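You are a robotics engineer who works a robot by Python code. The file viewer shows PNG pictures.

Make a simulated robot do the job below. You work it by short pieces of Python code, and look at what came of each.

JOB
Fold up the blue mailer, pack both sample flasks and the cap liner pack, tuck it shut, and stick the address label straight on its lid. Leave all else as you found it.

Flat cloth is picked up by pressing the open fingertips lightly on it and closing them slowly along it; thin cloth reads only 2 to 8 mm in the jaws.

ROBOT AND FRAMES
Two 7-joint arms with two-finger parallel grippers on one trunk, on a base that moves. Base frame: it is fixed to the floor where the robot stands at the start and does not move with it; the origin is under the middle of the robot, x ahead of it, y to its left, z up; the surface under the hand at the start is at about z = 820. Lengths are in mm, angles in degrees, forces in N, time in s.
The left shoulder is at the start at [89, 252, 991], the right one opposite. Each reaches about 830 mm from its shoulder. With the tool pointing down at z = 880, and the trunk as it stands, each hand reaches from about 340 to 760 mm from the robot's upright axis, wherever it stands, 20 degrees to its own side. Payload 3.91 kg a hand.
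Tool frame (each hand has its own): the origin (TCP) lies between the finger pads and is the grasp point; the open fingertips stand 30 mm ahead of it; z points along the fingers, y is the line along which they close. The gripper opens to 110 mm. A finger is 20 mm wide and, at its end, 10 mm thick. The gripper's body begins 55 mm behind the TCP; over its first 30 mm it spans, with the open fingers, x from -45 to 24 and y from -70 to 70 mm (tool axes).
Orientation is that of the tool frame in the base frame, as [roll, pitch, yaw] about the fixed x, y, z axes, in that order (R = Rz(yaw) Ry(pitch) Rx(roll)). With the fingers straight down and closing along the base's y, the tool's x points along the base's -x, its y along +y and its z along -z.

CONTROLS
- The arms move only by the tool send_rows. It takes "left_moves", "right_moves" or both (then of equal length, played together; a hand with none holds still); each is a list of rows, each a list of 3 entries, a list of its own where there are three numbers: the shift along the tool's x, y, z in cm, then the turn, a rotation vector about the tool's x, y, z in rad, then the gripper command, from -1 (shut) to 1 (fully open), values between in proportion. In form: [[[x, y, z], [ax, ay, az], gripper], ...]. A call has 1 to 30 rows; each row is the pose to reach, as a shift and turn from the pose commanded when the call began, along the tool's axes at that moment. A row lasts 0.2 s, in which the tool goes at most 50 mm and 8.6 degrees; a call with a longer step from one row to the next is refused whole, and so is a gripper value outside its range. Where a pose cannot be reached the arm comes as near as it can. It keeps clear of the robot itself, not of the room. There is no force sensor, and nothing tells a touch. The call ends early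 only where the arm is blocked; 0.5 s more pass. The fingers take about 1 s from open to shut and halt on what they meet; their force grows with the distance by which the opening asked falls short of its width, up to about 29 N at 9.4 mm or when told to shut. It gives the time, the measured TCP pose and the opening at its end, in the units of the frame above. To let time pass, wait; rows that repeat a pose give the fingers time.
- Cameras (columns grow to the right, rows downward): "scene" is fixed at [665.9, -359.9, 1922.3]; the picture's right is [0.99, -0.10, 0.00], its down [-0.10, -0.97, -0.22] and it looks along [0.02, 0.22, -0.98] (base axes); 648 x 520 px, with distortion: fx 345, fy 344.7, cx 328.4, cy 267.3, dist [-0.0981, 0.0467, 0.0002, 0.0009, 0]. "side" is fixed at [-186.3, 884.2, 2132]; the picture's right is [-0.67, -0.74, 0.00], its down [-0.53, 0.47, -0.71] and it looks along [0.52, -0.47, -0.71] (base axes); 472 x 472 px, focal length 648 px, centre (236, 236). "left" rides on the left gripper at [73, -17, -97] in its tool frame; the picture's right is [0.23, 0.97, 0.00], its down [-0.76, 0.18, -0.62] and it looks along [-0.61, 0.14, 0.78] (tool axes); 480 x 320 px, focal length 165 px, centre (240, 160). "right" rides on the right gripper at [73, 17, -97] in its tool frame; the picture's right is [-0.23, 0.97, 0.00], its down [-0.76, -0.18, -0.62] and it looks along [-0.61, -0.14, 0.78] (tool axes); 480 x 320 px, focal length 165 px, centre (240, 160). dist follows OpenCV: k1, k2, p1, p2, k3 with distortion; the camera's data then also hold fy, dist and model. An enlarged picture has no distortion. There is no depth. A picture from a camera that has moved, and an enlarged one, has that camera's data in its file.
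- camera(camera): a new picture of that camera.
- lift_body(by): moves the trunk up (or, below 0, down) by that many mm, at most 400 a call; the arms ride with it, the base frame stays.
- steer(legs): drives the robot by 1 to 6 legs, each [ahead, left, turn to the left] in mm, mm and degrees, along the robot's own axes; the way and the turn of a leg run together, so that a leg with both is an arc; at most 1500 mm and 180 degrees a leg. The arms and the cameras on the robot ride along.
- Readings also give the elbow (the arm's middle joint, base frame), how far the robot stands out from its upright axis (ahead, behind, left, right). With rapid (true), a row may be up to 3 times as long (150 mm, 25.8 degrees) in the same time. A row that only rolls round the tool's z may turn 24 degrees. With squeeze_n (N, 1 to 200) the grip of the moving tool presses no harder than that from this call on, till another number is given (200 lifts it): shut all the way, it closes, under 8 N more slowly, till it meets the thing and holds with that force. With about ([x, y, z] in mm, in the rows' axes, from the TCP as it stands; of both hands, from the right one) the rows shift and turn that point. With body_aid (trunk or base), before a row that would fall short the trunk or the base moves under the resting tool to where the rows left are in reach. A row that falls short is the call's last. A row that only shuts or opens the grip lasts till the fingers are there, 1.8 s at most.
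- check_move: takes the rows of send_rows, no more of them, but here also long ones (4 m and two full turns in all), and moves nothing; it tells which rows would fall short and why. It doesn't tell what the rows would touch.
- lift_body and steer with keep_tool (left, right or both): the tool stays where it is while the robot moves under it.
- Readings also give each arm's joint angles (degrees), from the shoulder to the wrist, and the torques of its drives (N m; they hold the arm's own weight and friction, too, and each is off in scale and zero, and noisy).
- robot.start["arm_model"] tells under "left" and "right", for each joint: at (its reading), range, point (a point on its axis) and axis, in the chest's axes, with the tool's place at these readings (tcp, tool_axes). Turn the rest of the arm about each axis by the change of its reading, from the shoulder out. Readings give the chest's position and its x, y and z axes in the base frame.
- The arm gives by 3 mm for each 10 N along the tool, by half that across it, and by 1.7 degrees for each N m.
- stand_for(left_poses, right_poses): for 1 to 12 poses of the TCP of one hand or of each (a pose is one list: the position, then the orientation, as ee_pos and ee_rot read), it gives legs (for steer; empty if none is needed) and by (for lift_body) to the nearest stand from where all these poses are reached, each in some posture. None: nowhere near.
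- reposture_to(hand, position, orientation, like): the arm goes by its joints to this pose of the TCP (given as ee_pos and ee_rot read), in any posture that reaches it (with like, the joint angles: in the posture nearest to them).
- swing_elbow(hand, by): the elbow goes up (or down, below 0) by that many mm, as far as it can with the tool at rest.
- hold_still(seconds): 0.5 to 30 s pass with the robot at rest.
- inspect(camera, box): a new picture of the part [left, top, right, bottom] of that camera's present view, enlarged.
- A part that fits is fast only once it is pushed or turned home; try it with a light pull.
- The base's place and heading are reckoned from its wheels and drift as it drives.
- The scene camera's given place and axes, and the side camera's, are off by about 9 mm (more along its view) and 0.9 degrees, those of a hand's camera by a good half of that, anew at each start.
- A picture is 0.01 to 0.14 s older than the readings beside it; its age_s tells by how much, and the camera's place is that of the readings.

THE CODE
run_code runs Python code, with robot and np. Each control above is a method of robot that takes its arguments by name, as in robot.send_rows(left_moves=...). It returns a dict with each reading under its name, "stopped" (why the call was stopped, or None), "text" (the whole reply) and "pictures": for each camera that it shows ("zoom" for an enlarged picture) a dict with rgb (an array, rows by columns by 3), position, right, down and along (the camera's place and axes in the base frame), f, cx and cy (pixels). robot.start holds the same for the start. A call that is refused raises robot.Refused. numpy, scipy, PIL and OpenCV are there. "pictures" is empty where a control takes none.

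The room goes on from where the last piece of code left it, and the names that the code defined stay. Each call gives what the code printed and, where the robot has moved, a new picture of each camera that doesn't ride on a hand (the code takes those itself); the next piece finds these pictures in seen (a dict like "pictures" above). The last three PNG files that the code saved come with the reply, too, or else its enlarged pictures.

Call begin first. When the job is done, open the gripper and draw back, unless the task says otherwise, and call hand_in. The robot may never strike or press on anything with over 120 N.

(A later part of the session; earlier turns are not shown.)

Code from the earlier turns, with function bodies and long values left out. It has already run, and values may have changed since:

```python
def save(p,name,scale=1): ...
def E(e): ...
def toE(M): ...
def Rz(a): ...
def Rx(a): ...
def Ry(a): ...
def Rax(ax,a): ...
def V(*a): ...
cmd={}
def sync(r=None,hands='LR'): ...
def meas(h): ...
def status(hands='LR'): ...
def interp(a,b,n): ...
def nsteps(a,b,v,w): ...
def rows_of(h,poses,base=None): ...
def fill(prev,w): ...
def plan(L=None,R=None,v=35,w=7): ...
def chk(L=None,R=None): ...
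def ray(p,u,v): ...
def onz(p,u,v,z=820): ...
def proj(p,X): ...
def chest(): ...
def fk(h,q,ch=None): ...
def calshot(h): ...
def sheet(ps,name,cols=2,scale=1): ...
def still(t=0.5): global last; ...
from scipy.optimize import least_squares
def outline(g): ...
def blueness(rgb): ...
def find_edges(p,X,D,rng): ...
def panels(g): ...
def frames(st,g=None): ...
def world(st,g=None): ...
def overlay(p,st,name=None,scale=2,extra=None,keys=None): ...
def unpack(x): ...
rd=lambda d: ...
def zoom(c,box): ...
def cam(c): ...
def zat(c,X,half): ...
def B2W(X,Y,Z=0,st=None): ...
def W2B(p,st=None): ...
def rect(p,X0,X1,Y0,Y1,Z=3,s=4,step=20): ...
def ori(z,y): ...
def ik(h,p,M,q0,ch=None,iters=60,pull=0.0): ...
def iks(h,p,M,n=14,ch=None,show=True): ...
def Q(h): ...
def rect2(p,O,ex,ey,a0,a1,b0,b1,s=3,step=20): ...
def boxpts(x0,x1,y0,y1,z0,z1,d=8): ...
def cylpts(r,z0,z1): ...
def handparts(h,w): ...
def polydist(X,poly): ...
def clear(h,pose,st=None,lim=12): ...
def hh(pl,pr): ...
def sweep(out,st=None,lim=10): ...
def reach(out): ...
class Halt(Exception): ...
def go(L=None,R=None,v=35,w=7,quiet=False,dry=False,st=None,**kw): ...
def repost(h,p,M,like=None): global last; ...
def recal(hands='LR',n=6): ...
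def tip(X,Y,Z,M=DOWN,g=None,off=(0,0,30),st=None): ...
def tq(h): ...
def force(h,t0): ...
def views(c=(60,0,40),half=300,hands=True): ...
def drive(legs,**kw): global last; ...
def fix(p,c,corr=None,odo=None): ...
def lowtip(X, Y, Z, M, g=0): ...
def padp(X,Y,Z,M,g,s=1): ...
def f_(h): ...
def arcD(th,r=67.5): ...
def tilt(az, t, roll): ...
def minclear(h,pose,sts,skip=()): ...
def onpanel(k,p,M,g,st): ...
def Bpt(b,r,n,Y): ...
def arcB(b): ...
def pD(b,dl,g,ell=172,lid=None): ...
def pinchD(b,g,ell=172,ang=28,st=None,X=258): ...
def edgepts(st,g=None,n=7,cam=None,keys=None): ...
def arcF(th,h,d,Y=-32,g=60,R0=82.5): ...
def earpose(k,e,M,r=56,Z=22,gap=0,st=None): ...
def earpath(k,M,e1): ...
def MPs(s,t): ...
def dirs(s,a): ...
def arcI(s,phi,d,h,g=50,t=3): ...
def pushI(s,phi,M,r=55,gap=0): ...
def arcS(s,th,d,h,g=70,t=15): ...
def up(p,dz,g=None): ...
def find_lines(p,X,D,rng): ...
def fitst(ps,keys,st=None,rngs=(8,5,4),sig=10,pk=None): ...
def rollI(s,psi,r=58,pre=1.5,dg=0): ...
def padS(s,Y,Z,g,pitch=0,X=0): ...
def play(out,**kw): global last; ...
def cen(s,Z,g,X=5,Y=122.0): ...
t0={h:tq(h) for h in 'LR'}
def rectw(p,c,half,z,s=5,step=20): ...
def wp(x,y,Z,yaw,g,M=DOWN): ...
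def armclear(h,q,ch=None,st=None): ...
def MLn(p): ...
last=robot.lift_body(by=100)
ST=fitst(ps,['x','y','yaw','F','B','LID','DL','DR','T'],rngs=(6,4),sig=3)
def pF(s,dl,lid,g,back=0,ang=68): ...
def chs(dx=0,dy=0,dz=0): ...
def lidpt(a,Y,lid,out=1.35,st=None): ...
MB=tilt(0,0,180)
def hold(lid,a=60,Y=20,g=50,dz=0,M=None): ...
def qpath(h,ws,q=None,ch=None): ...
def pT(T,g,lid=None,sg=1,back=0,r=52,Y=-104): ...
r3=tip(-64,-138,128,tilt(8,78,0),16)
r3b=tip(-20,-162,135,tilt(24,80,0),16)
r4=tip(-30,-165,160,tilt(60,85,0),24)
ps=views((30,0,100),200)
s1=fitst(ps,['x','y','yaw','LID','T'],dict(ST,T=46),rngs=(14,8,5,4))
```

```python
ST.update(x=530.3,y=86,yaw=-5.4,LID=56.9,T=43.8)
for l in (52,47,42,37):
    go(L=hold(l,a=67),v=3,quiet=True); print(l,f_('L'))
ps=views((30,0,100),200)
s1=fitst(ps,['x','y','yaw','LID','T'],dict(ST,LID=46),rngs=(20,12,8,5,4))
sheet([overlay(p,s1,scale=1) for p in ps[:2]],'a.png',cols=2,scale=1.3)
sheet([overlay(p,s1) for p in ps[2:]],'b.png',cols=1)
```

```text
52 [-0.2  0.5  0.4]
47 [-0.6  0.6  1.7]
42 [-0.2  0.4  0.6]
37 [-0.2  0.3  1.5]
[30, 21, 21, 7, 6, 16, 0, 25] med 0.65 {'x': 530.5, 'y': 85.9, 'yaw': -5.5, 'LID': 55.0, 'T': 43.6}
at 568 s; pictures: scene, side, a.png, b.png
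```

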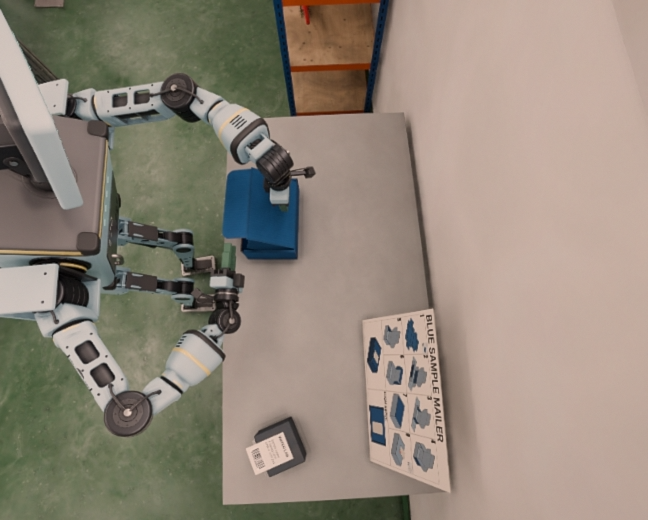

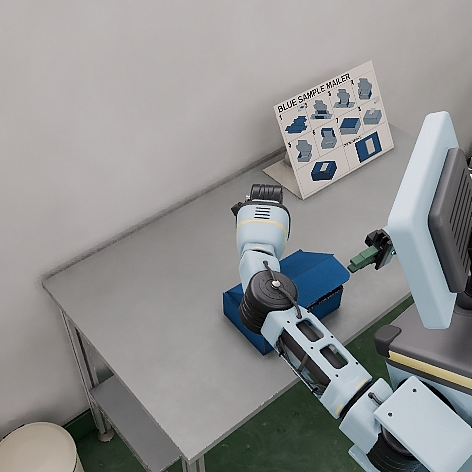

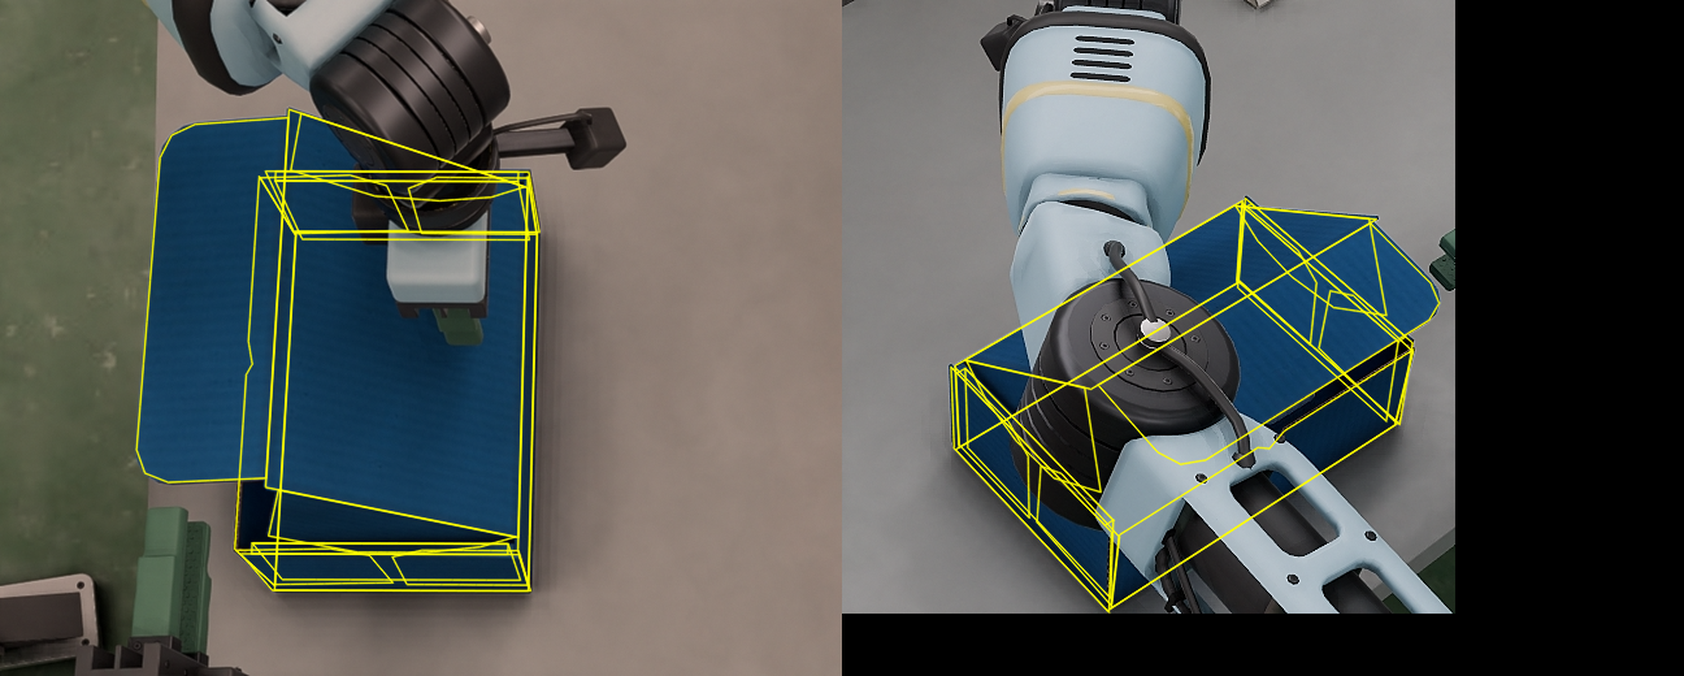

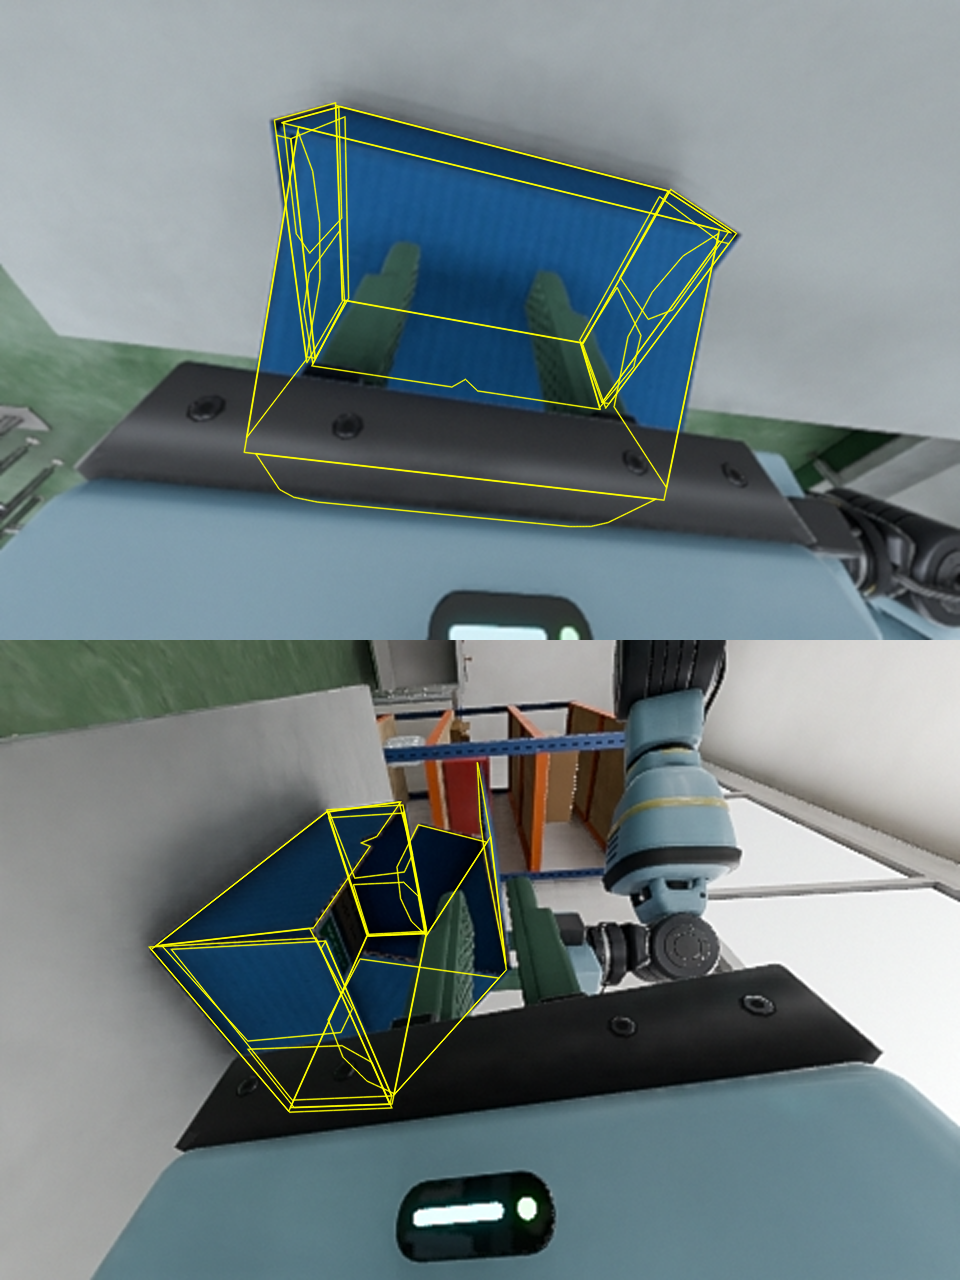

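```python
ST.update(x=530.5,y=85.9,yaw=-5.5,LID=55.0,T=43.6)
def fork(T,lid,phi=145,g=62,back=0,r=46,Y=-88,sg=-1):
    t,f=np.radians([T,phi])
    # flat frame of the lid: x=a, z=-n (inward is +z)
    P1=V(324.5+r*np.cos(t)+1.35*np.sin(t),Y-back,r*np.sin(t)-1.35*np.cos(t))
    u=V(np.cos(f),0,np.sin(f)); j=V(-np.sin(f),0,np.cos(f))
    z=V(0,1,0); x=sg*u; M=np.stack([x,np.cross(z,x),z],1)
    return onpanel('LID',P1-10*u+g/2*j,M,g,dict(ST,LID=lid))
for T,lid,phi in ((34,55,145),(44,55,145),(70,55,145),(90,55,145),(104,55,145),(104,56,138.3),(104,63,138.3),(104,69,138.3),(104,71,138.3)):
    st=dict(ST,T=max(T,43.6),LID=lid)
    print(T,lid,phi,W2B(fork(T,lid,phi)[0]).round(0),{k:round(float(v),1) for k,v in clear('R',fork(T,lid,phi),st,10).items()},'tip',W2B(onpanel('T',V(401,0,0),np.eye(3),0,st)[0]).round(0))
sL=[tip(112,0,130,MB,108),tip(102,0,60,MB,108),tip(95,0,60,MB,108)]
q=qpath('L',sL)
go(L=sL,dry=True)
print(hh(sL[-1],fork(104,55)))
# right: roll round to the fork attitude
mid=[pT(a,40,lid=55,back=62) for a in (46,100,160,220,280)]
c0=fork(32,55,back=75)
mids=[(c0[0]+(cmd['R'][0]-c0[0])*(1-i/5),m[1],50) for i,m in enumerate(mid)]
ws=mids+[c0,fork(32,55)]+[fork(a,55) for a in (60,80,104)]+[fork(104,70,138.3)]
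q=Q('R')
for wv in plan(R=ws,w=25,v=100)['R']:
    q,e=ik('R',wv[0],wv[1],q,pull=.1); print(W2B(wv[0]).round(0),q.round(0),'%.3f'%e,fk('R',q)[2][3].round(0))
go(R=mids+[c0],dry=True)
```

```text
34 55 145 [-67. -88. 200.] {('f-', 'T'): 3.0} tip [-123.    0.  167.]
44 55 145 [-67. -88. 192.] {('f-', 'T'): -1.3} tip [-123.    0.  167.]
70 55 145 [-60. -88. 173.] {('f+', 'LID'): 5.1, ('f+', 'DR'): 6.8, ('f-', 'T'): -1.4} tip [-111.    0.  135.]
90 55 145 [-49. -88. 161.] {('f+', 'LID'): 1.9, ('f+', 'DR'): 3.7, ('f-', 'T'): -1.4} tip [-92.   0. 116.]
104 55 145 [-40. -88. 155.] {('f+', 'LID'): 3.0, ('f+', 'DR'): 4.6, ('f-', 'T'): -1.5} tip [-76.   0. 107.]
104 56 138.3 [-39. -88. 150.] {('f+', 'LID'): -1.4, ('f+', 'DR'): 0.8, ('f-', 'T'): -1.5} tip [-76.   0. 104.]
104 63 138.3 [-46. -88. 135.] {('f+', 'LID'): -1.4, ('f+', 'DR'): 0.8, ('f-', 'T'): -1.5} tip [-77.   0.  84.]
104 69 138.3 [-50. -88. 121.] {('f+', 'LID'): -1.4, ('f+', 'DR'): 0.8, ('f-', 'F'): 6.4, ('f-', 'T'): -1.5, ('f-', 'EFR'): 8.2, ('f-', 'SR'): 6.6, ('f-', 'PR'): 8.2, ('f-', 'IR'): 9.5} tip [-76.   0.  68.]
104 71 138.3 [-52. -88. 116.] {('f+', 'LID'): -1.4, ('f+', 'DR'): 0.8, ('f-', 'F'): 0.7, ('f-', 'T'): -1.5, ('f-', 'EFR'): 2.3, ('f-', 'SR'): 2.1, ('f-', 'PR'): 3.0, ('f-', 'IR'): 4.7} tip [-76.   0.  62.]
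L 1 [ 120.  -22.  -94.    2.   95.  -93. -162.] e 0.109 [ 329.  178. 1153.] [(129, 'T', None), (106, 'T', 279)]
L 2 [ 118.  -22.  -92.    2.   92.  -91. -162.] e 0.090 [ 330.  178. 1142.] [(119, 'T', None), (89, 'T', 267)]
L 3 [ 115.  -22.  -89.    2.   89.  -89. -162.] e 0.076 [ 329.  177. 1131.] [(110, 'T', None), (71, 'T', 248)]
L 4 [ 113.  -22.  -87.    2.   86.  -87. -162.] e 0.065 [ 329.  177. 1120.] [(101, 'T', None), (53, 'T', 225)]
L 5 [ 113.  -23.  -84.    2.   83.  -86. -166.] e 0.017 [ 327.  173. 1124.] [(104, 'T', None), (57, 'T', 229)]
REACH: left hand would fall short: row 2, 3, 4, 5, 6 (row 2: the arm would meet the robot's body; short by 23.0 mm and 0.0 degrees; the last pose is in reach with the trunk moved by -50.0 mm; with body_aid the robot looks for a place from which the rows are in reach) [0 1 2 3 4 5]
n 6 clear: {'L-f+-B': (-1, 5), 'L-f--B': (-1, 5), 'L-f+-LID': (1, 5), 'L-f--LID': (1, 5)}
62.804620944278184
[ -98. -159.  168.] [ 107.   64. -106.  114.   15.   37.  134.] 0.000 [ 204. -462. 1102.]
[ -96. -159.  171.] [100.  65. -97. 113.   9.  37. 122.] 0.000 [ 198. -463. 1088.]
[ -94. -159.  173.] [ 94.  65. -89. 113.   3.  36. 110.] 0.000 [ 193. -463. 1075.]
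[ -92. -160.  175.] [ 89.  65. -82. 113.  -2.  37.  97.] 0.000 [ 189. -463. 1063.]
[ -90. -160.  177.] [ 83.  64. -74. 113.  -8.  37.  82.] 0.000 [ 185. -461. 1050.]
[ -88. -160.  180.] [ 78.  63. -68. 112. -13.  38.  67.] 0.000 [ 182. -459. 1038.]
[ -86. -161.  182.] [ 74.  62. -62. 112. -18.  38.  51.] 0.000 [ 179. -456. 1027.]
[ -84. -161.  184.] [ 70.  61. -56. 112. -23.  40.  36.] 0.000 [ 176. -452. 1015.]
[ -82. -161.  186.] [ 66.  59. -51. 111. -27.  41.  20.] 0.000 [ 174. -448. 1004.]
[ -80. -161.  188.] [ 63.  57. -46. 111. -31.  42.   4.] 0.000 [ 172. -443.  992.]
[ -78. -162.  191.] [ 61.  55. -41. 111. -35.  44. -13.] 0.000 [ 171. -437.  981.]
[ -75. -162.  193.] [ 58.  53. -37. 111. -39.  46. -29.] 0.000 [ 170. -431.  970.]
[ -73. -162.  195.] [ 56.  51. -33. 110. -43.  48. -46.] 0.000 [ 169. -423.  959.]
[ -70. -163.  198.] [ 55.  48. -29. 110. -47.  51. -65.] 0.000 [ 170. -414.  946.]
[ -67. -163.  202.] [ 53.  45. -25. 109. -51.  54. -84.] 0.000 [ 171. -401.  932.]
[-67. -88. 202.] [ 60.  38. -35. 110. -60.  46. -78.] 0.000 [ 207. -366.  925.]
[-64. -88. 180.] [ 58.  37. -35. 107. -60.  47. -82.] 0.000 [ 201. -361.  915.]
[-55. -88. 166.] [ 58.  36. -34. 104. -59.  48. -85.] 0.000 [ 202. -355.  911.]
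[-40. -88. 155.] [ 58.  34. -34. 100. -58.  51. -88.] 0.000 [ 208. -345.  908.]
[-51. -88. 119.] [  53.   32.  -32.   99.  -60.   53. -100.] 0.000 [ 188. -335.  887.]
REACH: right hand would fall short: row 20, 21, 22, 23, 24, 25, 26, 27, 28, 29, 30 (row 20: joint 3, 7 at its end (1 is at the shoulder); short by 3.0 mm and 111.0 degrees; another posture of the arm reaches the last pose; with body_aid the robot looks for a place from which the rows are in reach) [ 0  1  3  4  6  7  9 10 12 13 14 16 17 19 20 22 23 25 26 28 29 30 32 33 35 36 38 39 41 42]
n 43 clear: {}
at 568 s; pictures: scene, side
```

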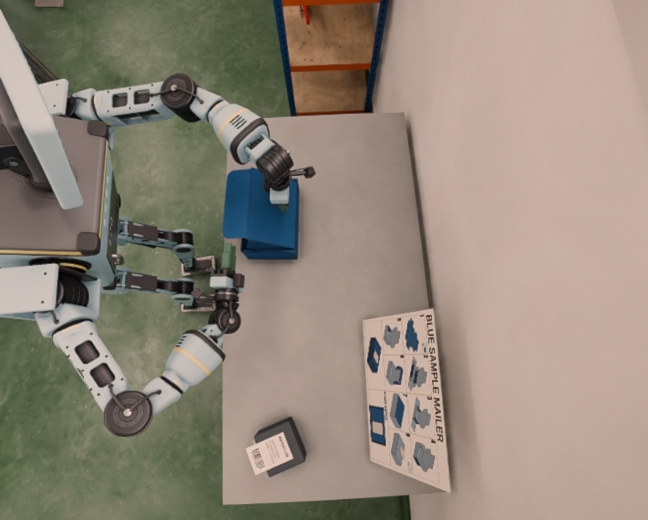

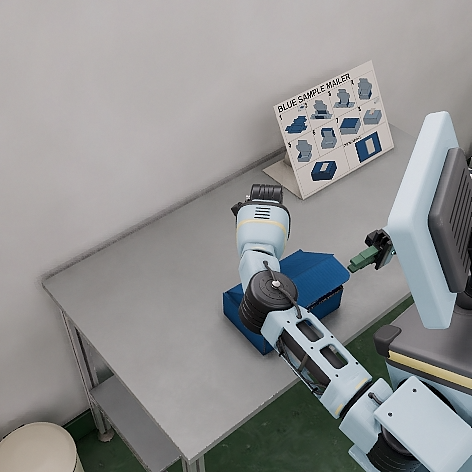

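```python
c1=fork(32,55,back=115)
go(R=(c1[0],None,50),L=up(cmd['L'],15),quiet=True)
go(R=[(None,mid[1][1],None),(None,mid[2][1],None)],w=8)
go(R=[(None,mid[3][1],None),(None,mid[4][1],None),c1],w=8)
drive([[55,-15,0]])
status()
q=qpath('L',sL)
go(L=sL,dry=True)
go(R=[fork(32,55,back=75)],dry=True)
print(reach(plan(R=[fork(32,55,back=75),fork(32,55)]+[fork(a,55) for a in (60,80,104)]+[fork(104,70,138.3)])))
```

```text
R pos [ 443.3 -110.3 1021.2] rot [-90.2  55.5  -5.7] w 49.5 err [-0.8 -0.6 -0.6] 0.2deg q [102.  69. -92. 108.   4.  45.  36.] el [ 183. -469. 1101.]
t 572.4 stopped None
R pos [ 445.7 -110.7 1023.5] rot [ 89.9 -70.5 174.2] w 61.9 err [ 1.6 -1.   1.7] 0.4deg q [  75.   66.  -58.  108.  -15.   46. -112.] el [ 167. -470. 1042.]
t 577.1 stopped None
[25.6, 60.7, 0.5] None [717.0, 290.0, 313.0, 621.0]
L pos [ 641.7   85.8 1002.8] rot [-179.7    0.1   -5.7] w 49.5 err [0. 0. 0.] 0.0deg q [ 128.    2. -103.   53.  107.  -87. -137.] el [ 414.  299. 1200.]
R pos [ 502.6 -126.4 1021.8] rot [ 89.9 -70.7 174.2] w 61.9 err [0. 0. 0.] 0.0deg q [  75.   66.  -58.  108.  -15.   46. -112.] el [ 225. -484. 1043.]
t 578.4 stopped None
L 3 [ 114.    3.  -93.   56.   90.  -86. -133.] e 0.000 [ 422.  302. 1121.] [(106, 'T', 246), (58, 'LID', 225)]
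L 4 [ 114.    4.  -92.   59.   89.  -87. -131.] e 0.000 [ 422.  309. 1119.] [(109, 'T', 244), (57, 'LID', 225)]
n 5 clear: {'L-f+-B': (-1, 4), 'L-f--B': (-1, 4), 'L-f+-LID': (1, 4), 'L-f--LID': (1, 4)}
n 3 clear: {}
True
at 578 s; pictures: scene, side
```

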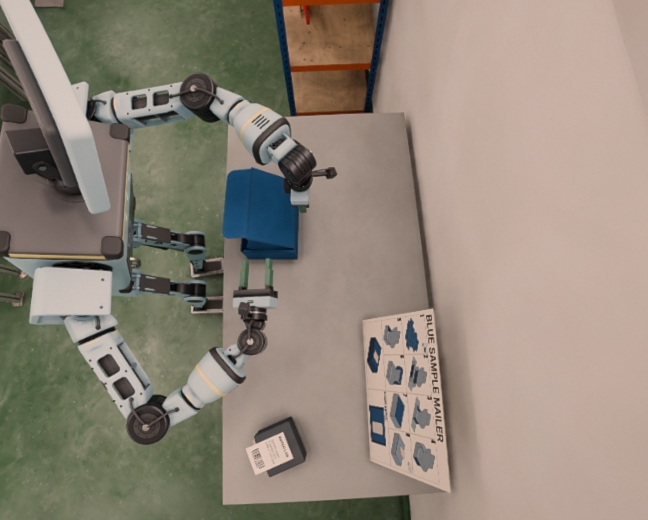

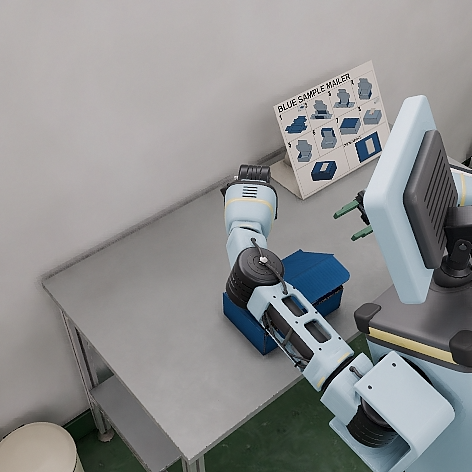

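```python
go(L=[sL[0],tip(105,0,60,MB,108)],R=[fork(32,55,back=75)])
recal('LR',4)
go(L=tip(105,0,60,MB,108),R=fork(32,55,back=75))
ps=views((30,0,100),200)
sL_=fitst(ps[2:3],['x','y','yaw'],ST)
sR_=fitst(ps[3:],['x','y','yaw','LID','T'],ST)
s1=fitst(ps[2:],['x','y','yaw','LID','T'],ST)
sheet([overlay(p,s1) for p in ps[2:]],'b.png',cols=1)
```

```text
L pos [635.4  75.6 910.6] rot [179.8  -0.2  -5.6] w 108.2 err [ 0.4 -0.2  0.6] 0.3deg q [ 120.    1. -106.   54.  103.  -79. -135.] el [ 420.  292. 1152.]
R pos [ 445.2  -69.8 1023. ] rot [ 90.  -70.7 174.7] w 61.9 err [-2.7  0.1  1.2] 0.2deg q [  72.   66.  -60.  122.  -18.   33. -111.] el [ 217. -485. 1039.]
t 580.2 stopped None
recal L [-1.7  0.2  1.1] [-0.2 -0.2 -0.1] [0.5 0.5 0.6]
recal R [-2.8  1.7  0.6] [-0.  -0.   0.2] [0.5 0.7 0.8]
L pos [634.4  73.8 908.1] rot [-179.8    0.    -5. ] w 108.2 err [-0.6 -2.  -1.9] 0.5deg q [ 120.    0. -106.   53.  103.  -79. -134.] el [ 420.  291. 1151.]
R pos [ 448.5  -70.1 1022.7] rot [ 90.  -70.7 174.2] w 61.9 err [ 0.6 -0.2  0.9] 0.3deg q [  72.   66.  -60.  122.  -18.   32. -111.] el [ 220. -486. 1036.]
t 583.6 stopped None
[11, 0] med 0.17 {'x': 528.6, 'y': 85.4, 'yaw': -5.0}
[4, 7] med 0.90 {'x': 521.9, 'y': 105.8, 'yaw': 0.4, 'LID': 59.2, 'T': 34.9}
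[13, 6, 0, 5] med 0.17 {'x': 528.7, 'y': 83.9, 'yaw': -6.2, 'LID': 54.9, 'T': 43.0}
at 584 s; pictures: scene, side, b.png
```

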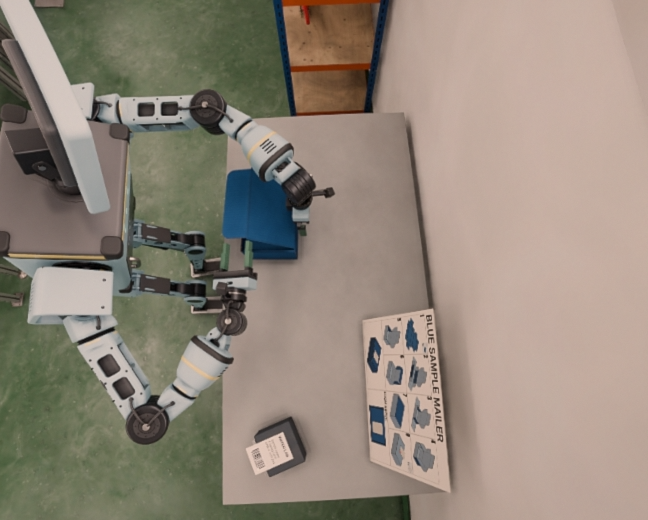

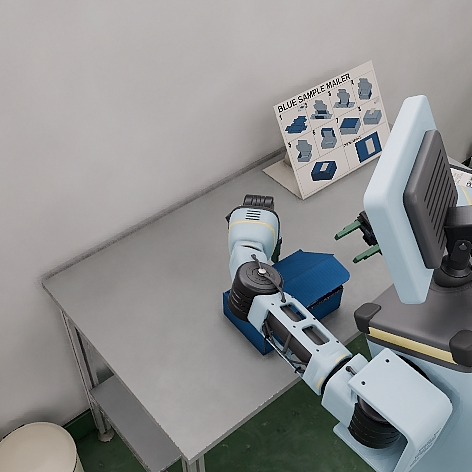

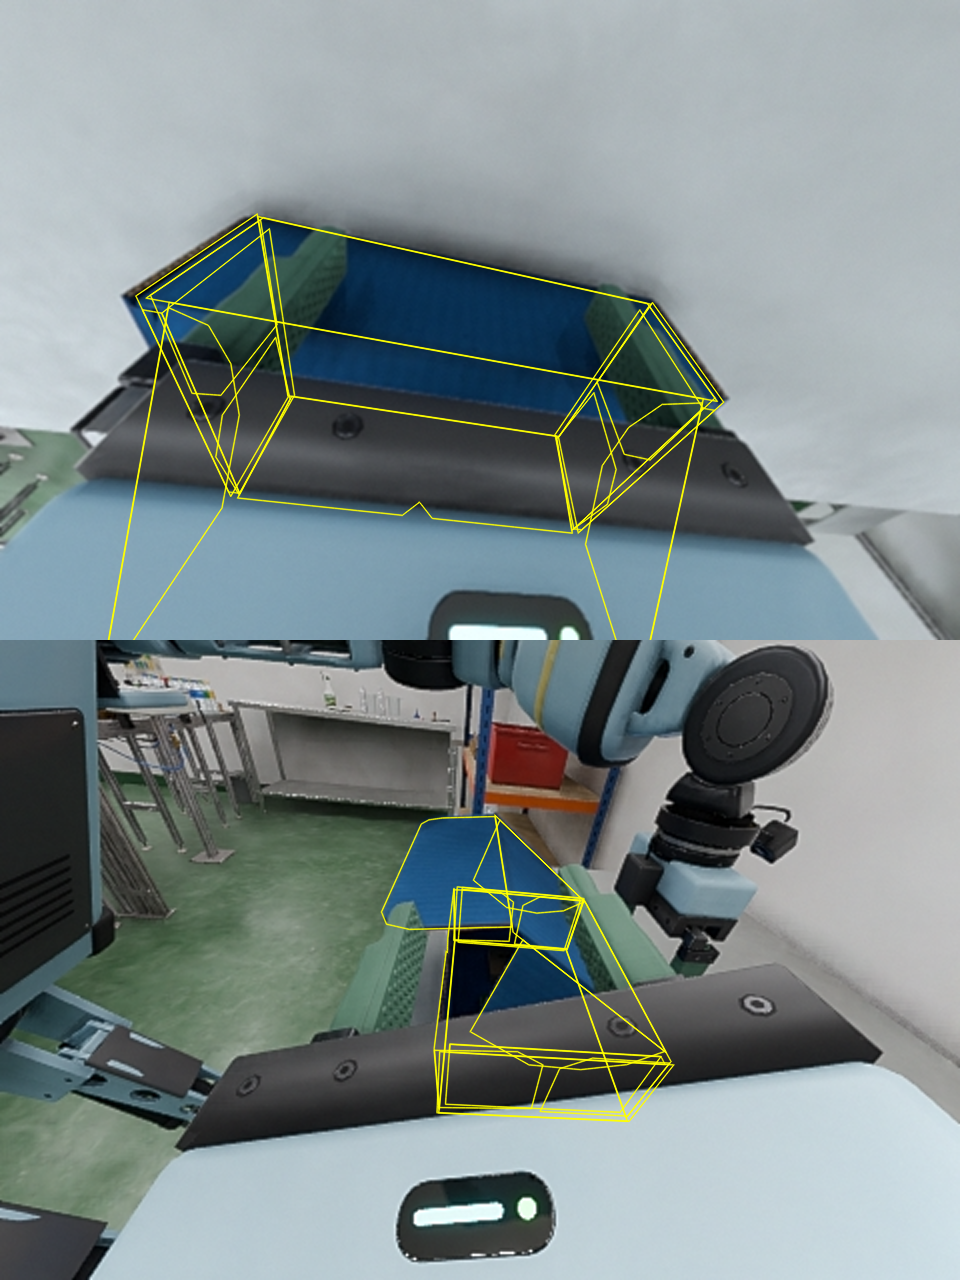

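```python
ST.update(x=529.2,y=85,yaw=-5.5,LID=55,T=43.4)
go(L=tip(94.5,0,60,MB,108),v=5)
go(R=fork(30,55),v=15,squeeze_n=200)
t0['L']=tq('L')
go(R=[fork(a,55) for a in (40,50,60,70,80,90)],v=5)
print(f_('L'))
ps=views((0,0,100),200)
s1=fitst(ps,['x','y','yaw','LID','T'],dict(ST,T=87),rngs=(12,8,5,4))
sheet([overlay(p,s1,scale=1) for p in ps[:2]],'a.png',cols=2,scale=1.3)
sheet([overlay(p,s1) for p in ps[2:]],'b.png',cols=1)
```

```text
L pos [624.7  74.5 910.1] rot [-179.8    0.    -5.4] w 108.2 err [ 1.4 -1.4  0.1] 0.2deg q [ 121.    2. -106.   58.  102.  -79. -132.] el [ 419.  302. 1154.]
t 584.5 stopped None
R pos [ 453.8    4.6 1023.8] rot [ 90.  -70.7 174.2] w 61.9 err [-0.2  0.8  0.4] 0.3deg q [  80.   55.  -68.  122.  -28.   21. -102.] el [ 270. -446. 1022.]
t 586.0 stopped None
R pos [470.6   1.7 981.5] rot [ 89.6 -70.9 174.8] w 62.5 err [-1.  -0.4  0.6] 0.2deg q [  75.   52.  -67.  116.  -26.   26. -110.] el [ 270. -433.  994.]
t 588.8 stopped None
[ 3.6 -0.  -0.9]
[12, 11, 13, 5, 3, 15, 0, 1] med 0.50 {'x': 532.0, 'y': 85.6, 'yaw': -4.3, 'LID': 57.9, 'T': 81.3}
at 589 s; pictures: scene, side, a.png, b.png
```

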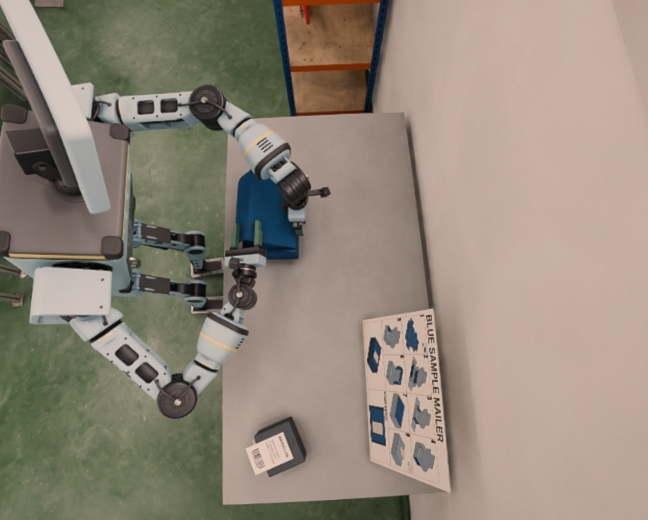

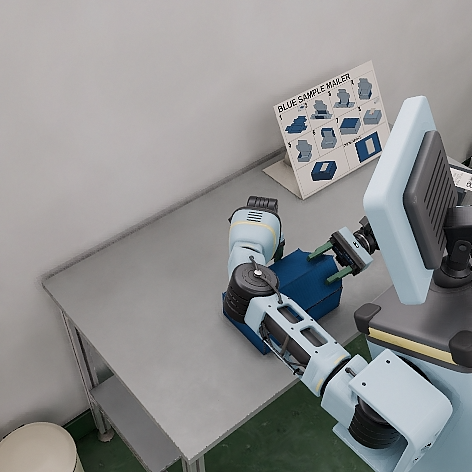

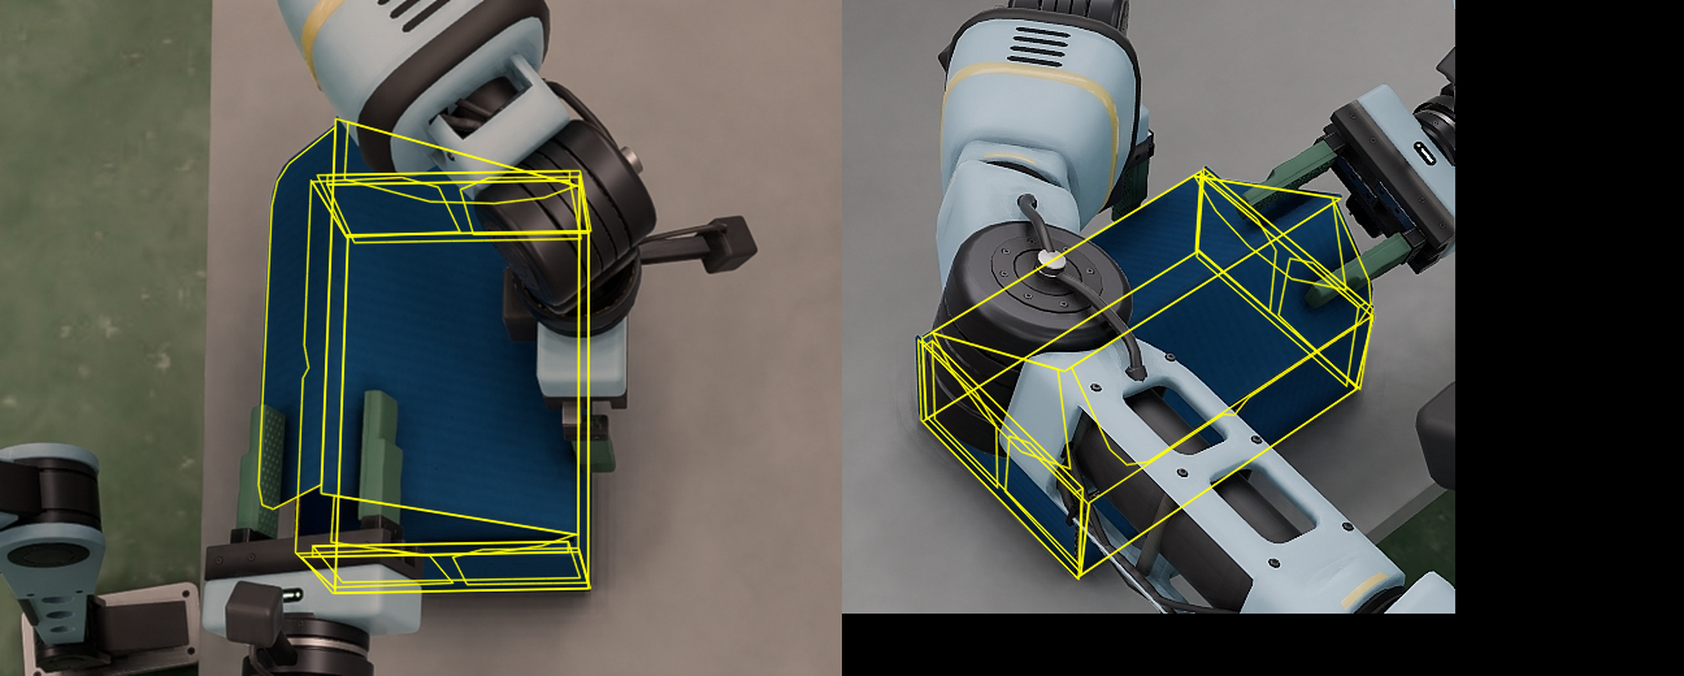

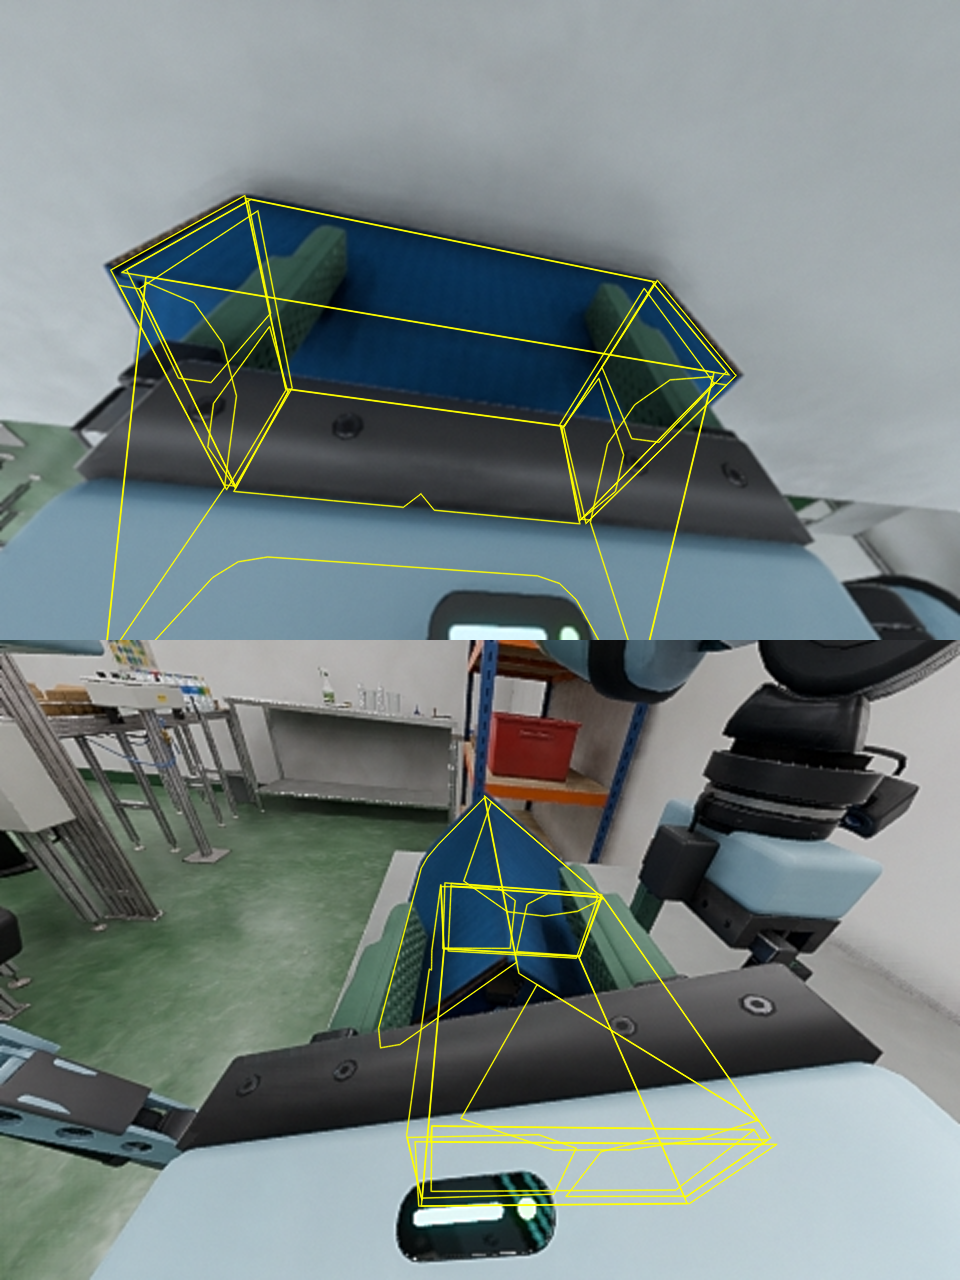

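```python
ST.update(x=532,y=85.6,yaw=-4.3,LID=57.7,T=82)
def contact():
    p,M=meas('R'); g=last['right_'+[k for k in last if k.startswith('right_') and 'open' in k][0][6:]] if False else cmd['R'][2]
    out=[]
    for sy in (-1,1):
        P=p+M@V(-10,sy*g/2,15); T_,_=frames(ST)
        out.append((W2B(P).round(1),((P-T_['T'][1])@T_['T'][0]-V(324.5,0,0)).round(1),((P-T_['LID'][1])@T_['LID'][0]-V(164.5,0,0)).round(1)))
    return out
for o in contact(): print(o)
go(R=[fork(a,56.5,r=47) for a in (90,96,102)],v=4)
print(f_('L'))
ps=views((0,0,100),160)
s1=fitst(ps,['x','y','yaw','LID','T'],dict(ST,T=98),rngs=(12,8,5,4))
sheet([overlay(p,s1,scale=1) for p in ps[:2]],'a.png',cols=2,scale=1.3)
sheet(ps[:2],'b.png',cols=2,scale=1.3)
z=zoom('right',[150,60,330,200]); sheet([z,overlay(z,s1,scale=1)],'c.png',scale=1.6)
```

```text
(array([-80.6, -72.6, 141.9]), array([ 41.3, -72.6,  -2.4]), array([168.2, -72.6,  40.6]))
(array([-22. , -74. , 162.2]), array([-12.4, -74. ,  28.5]), array([130.1, -74. ,  -8.3]))
R pos [480.9   1.1 971.1] rot [ 89.5 -69.7 176.2] w 62.4 err [-1.2 -0.  -0.6] 0.5deg q [  74.   50.  -66.  111.  -26.   30. -112.] el [ 274. -429.  989.]
t 590.3 stopped None
[ 3.3  0.2 -0.1]
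[5, 10, 14, 8, 2, 12, 0, 2] med 0.76 {'x': 532.6, 'y': 85.5, 'yaw': -4.3, 'LID': 65.4, 'T': 98.9}
at 590 s; pictures: scene, side, a.png, b.png, c.png
```

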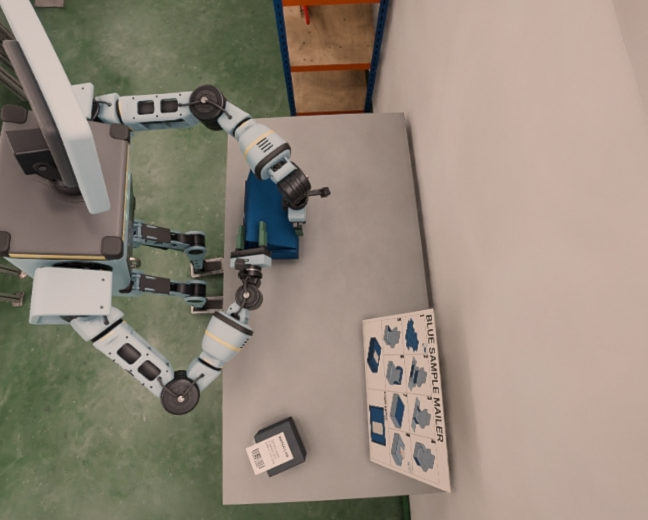

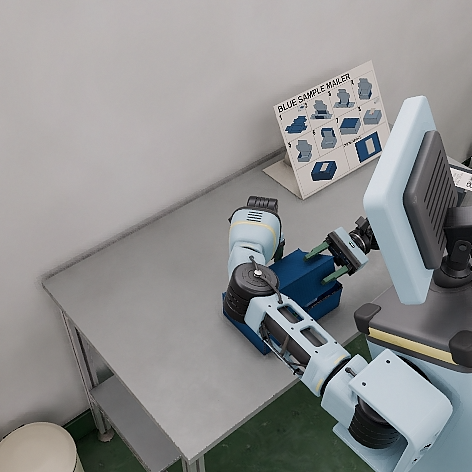

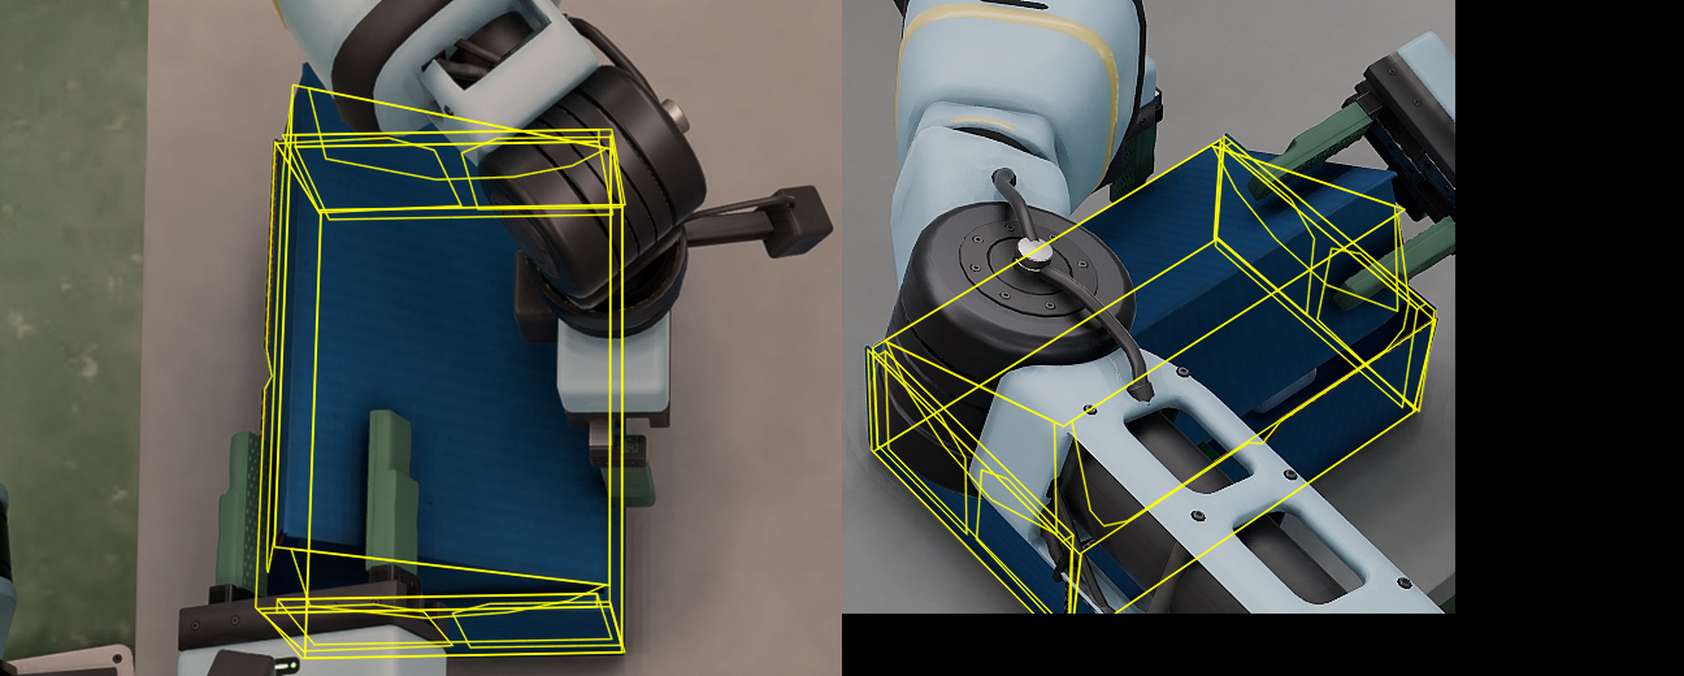

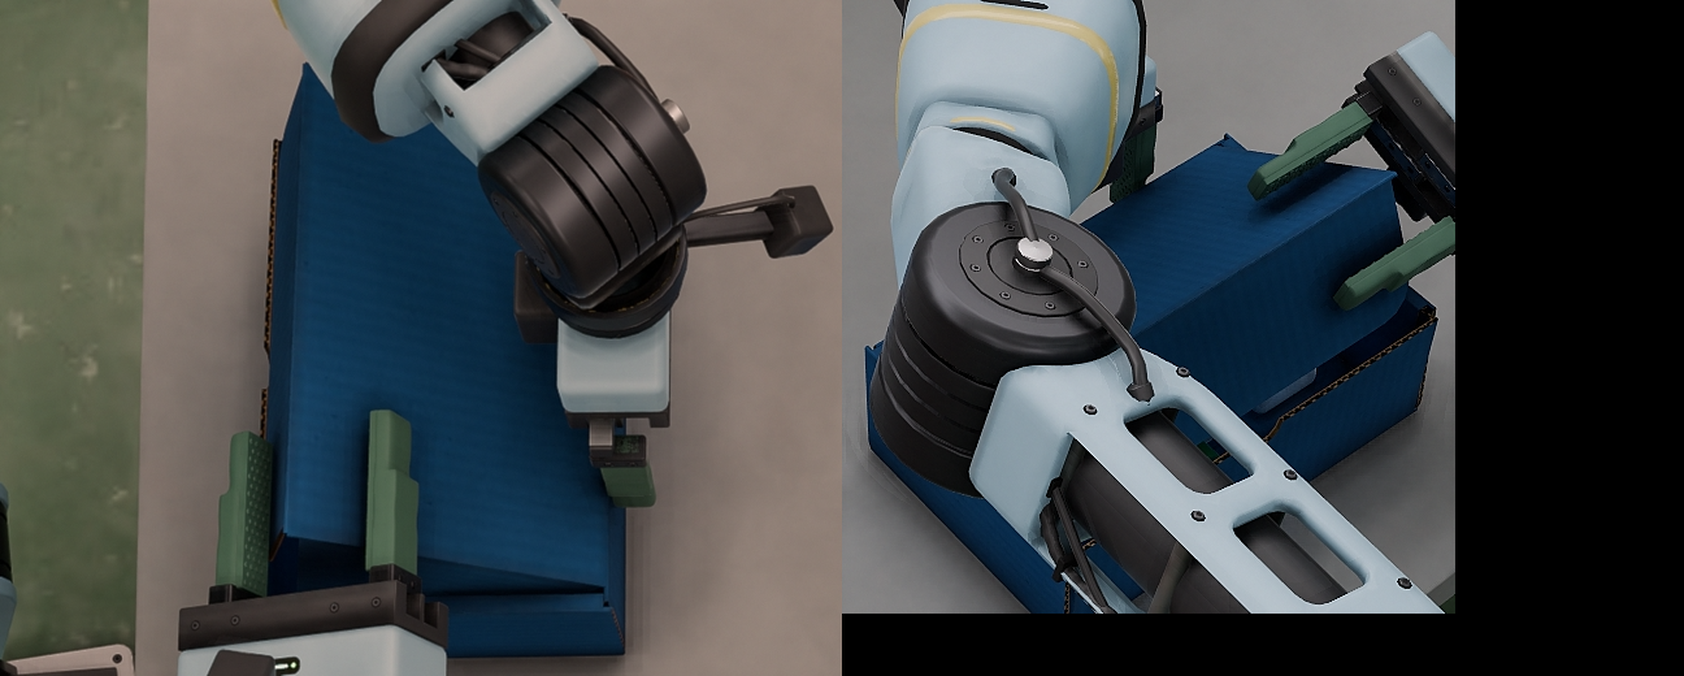

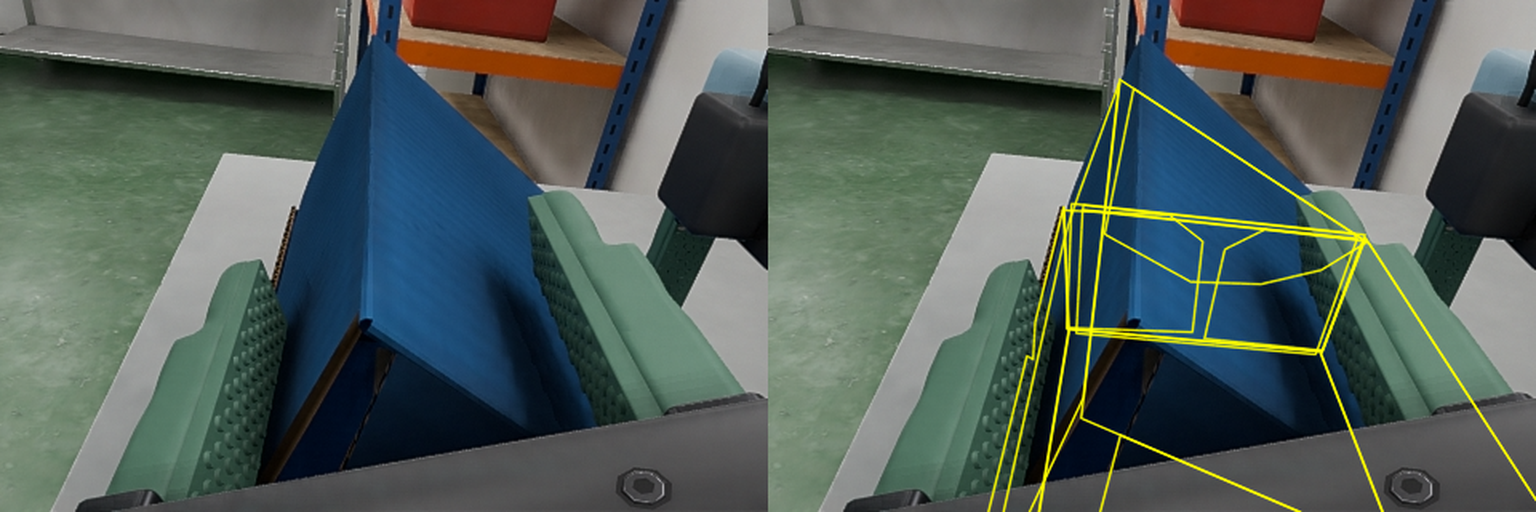

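```python
ST.update(x=532.5,y=85.5,yaw=-4.3)
def P_(k,p,st): return onpanel(k,V(*p),np.eye(3),0,st)[0]
def ang_fit(obs,keys,st):
    def res(x):
        s=dict(st,**dict(zip(keys,x))); o=[]
        for p,k,pt,uv in obs:
            if np.ndim(pt)==1: o+=list(proj(p,P_(k,pt,s))[0]-np.array(uv))
            else:
                a,b=[proj(p,P_(k,q_,s))[0] for q_ in pt]; d=(b-a)/np.linalg.norm(b-a); o.append(d[0]*(uv[1]-a[1])-d[1]*(uv[0]-a[0]))
        return np.array(o)
    s=least_squares(res,[st[k] for k in keys]); print(dict(zip(keys,s.x.round(1))),s.fun.round(1)); return dict(st,**dict(zip(keys,map(float,s.x))))
W0=ps[0]['rgb'].shape[1]
obs=[(ps[0],'LID',(324.5,115.5,-1),(304/1.3,63/1.3)),(ps[0],'LID',(324.5,-115.5,-1),(285/1.3,536/1.3)),
     (ps[1],'LID',(324.5,-115.5,-1),(1395/1.3-W0,175/1.3)),(z,'LID',(324.5,115.5,-1),(376/1.6,35/1.6)),(z,'LID',(324.5,-115.5,-1),(370/1.6,325/1.6)),
     (ps[1],'T',[(401,-80,0),(401,80,0)],(1300/1.3-W0,378/1.3)),(ps[1],'T',[(401,-80,0),(401,80,0)],(1250/1.3-W0,410/1.3)),
     (z,'T',[(330,-109.5,0),(380,-109.5,0)],(280/1.6,460/1.6))]
s1=ang_fit(obs,['LID','T'],dict(ST,LID=57,T=98))
print(W2B(P_('T',(401,0,-1.35),s1)),W2B(P_('F',(-164,50,1.35),s1)))
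ST.update(LID=s1['LID'],T=s1['T'])
for o in contact(): print(o)
sheet([overlay(p,s1,scale=1) for p in ps[:2]]+[overlay(z,s1,scale=1)],'a.png',cols=2,scale=1.3)
```

```text
{'LID': np.float64(58.5), 'T': np.float64(99.5)} [ 0.8 -0.1  1.2 -0.9  0.6 -1.   0.4  2.   8.8  7.5  1.8  2.3  2.5]
[-83.6   0.   99.7] [-85.6  50.   83.8]
(array([-70.7, -73. , 131. ]), array([ 42.7, -73. ,  -1.6]), array([154.5, -73. ,  42.3]))
(array([-12.6, -73. , 152.5]), array([  0.4, -73. ,  43.8]), array([116.8, -73. ,  -6.9]))
at 590 s; pictures: a.png
```

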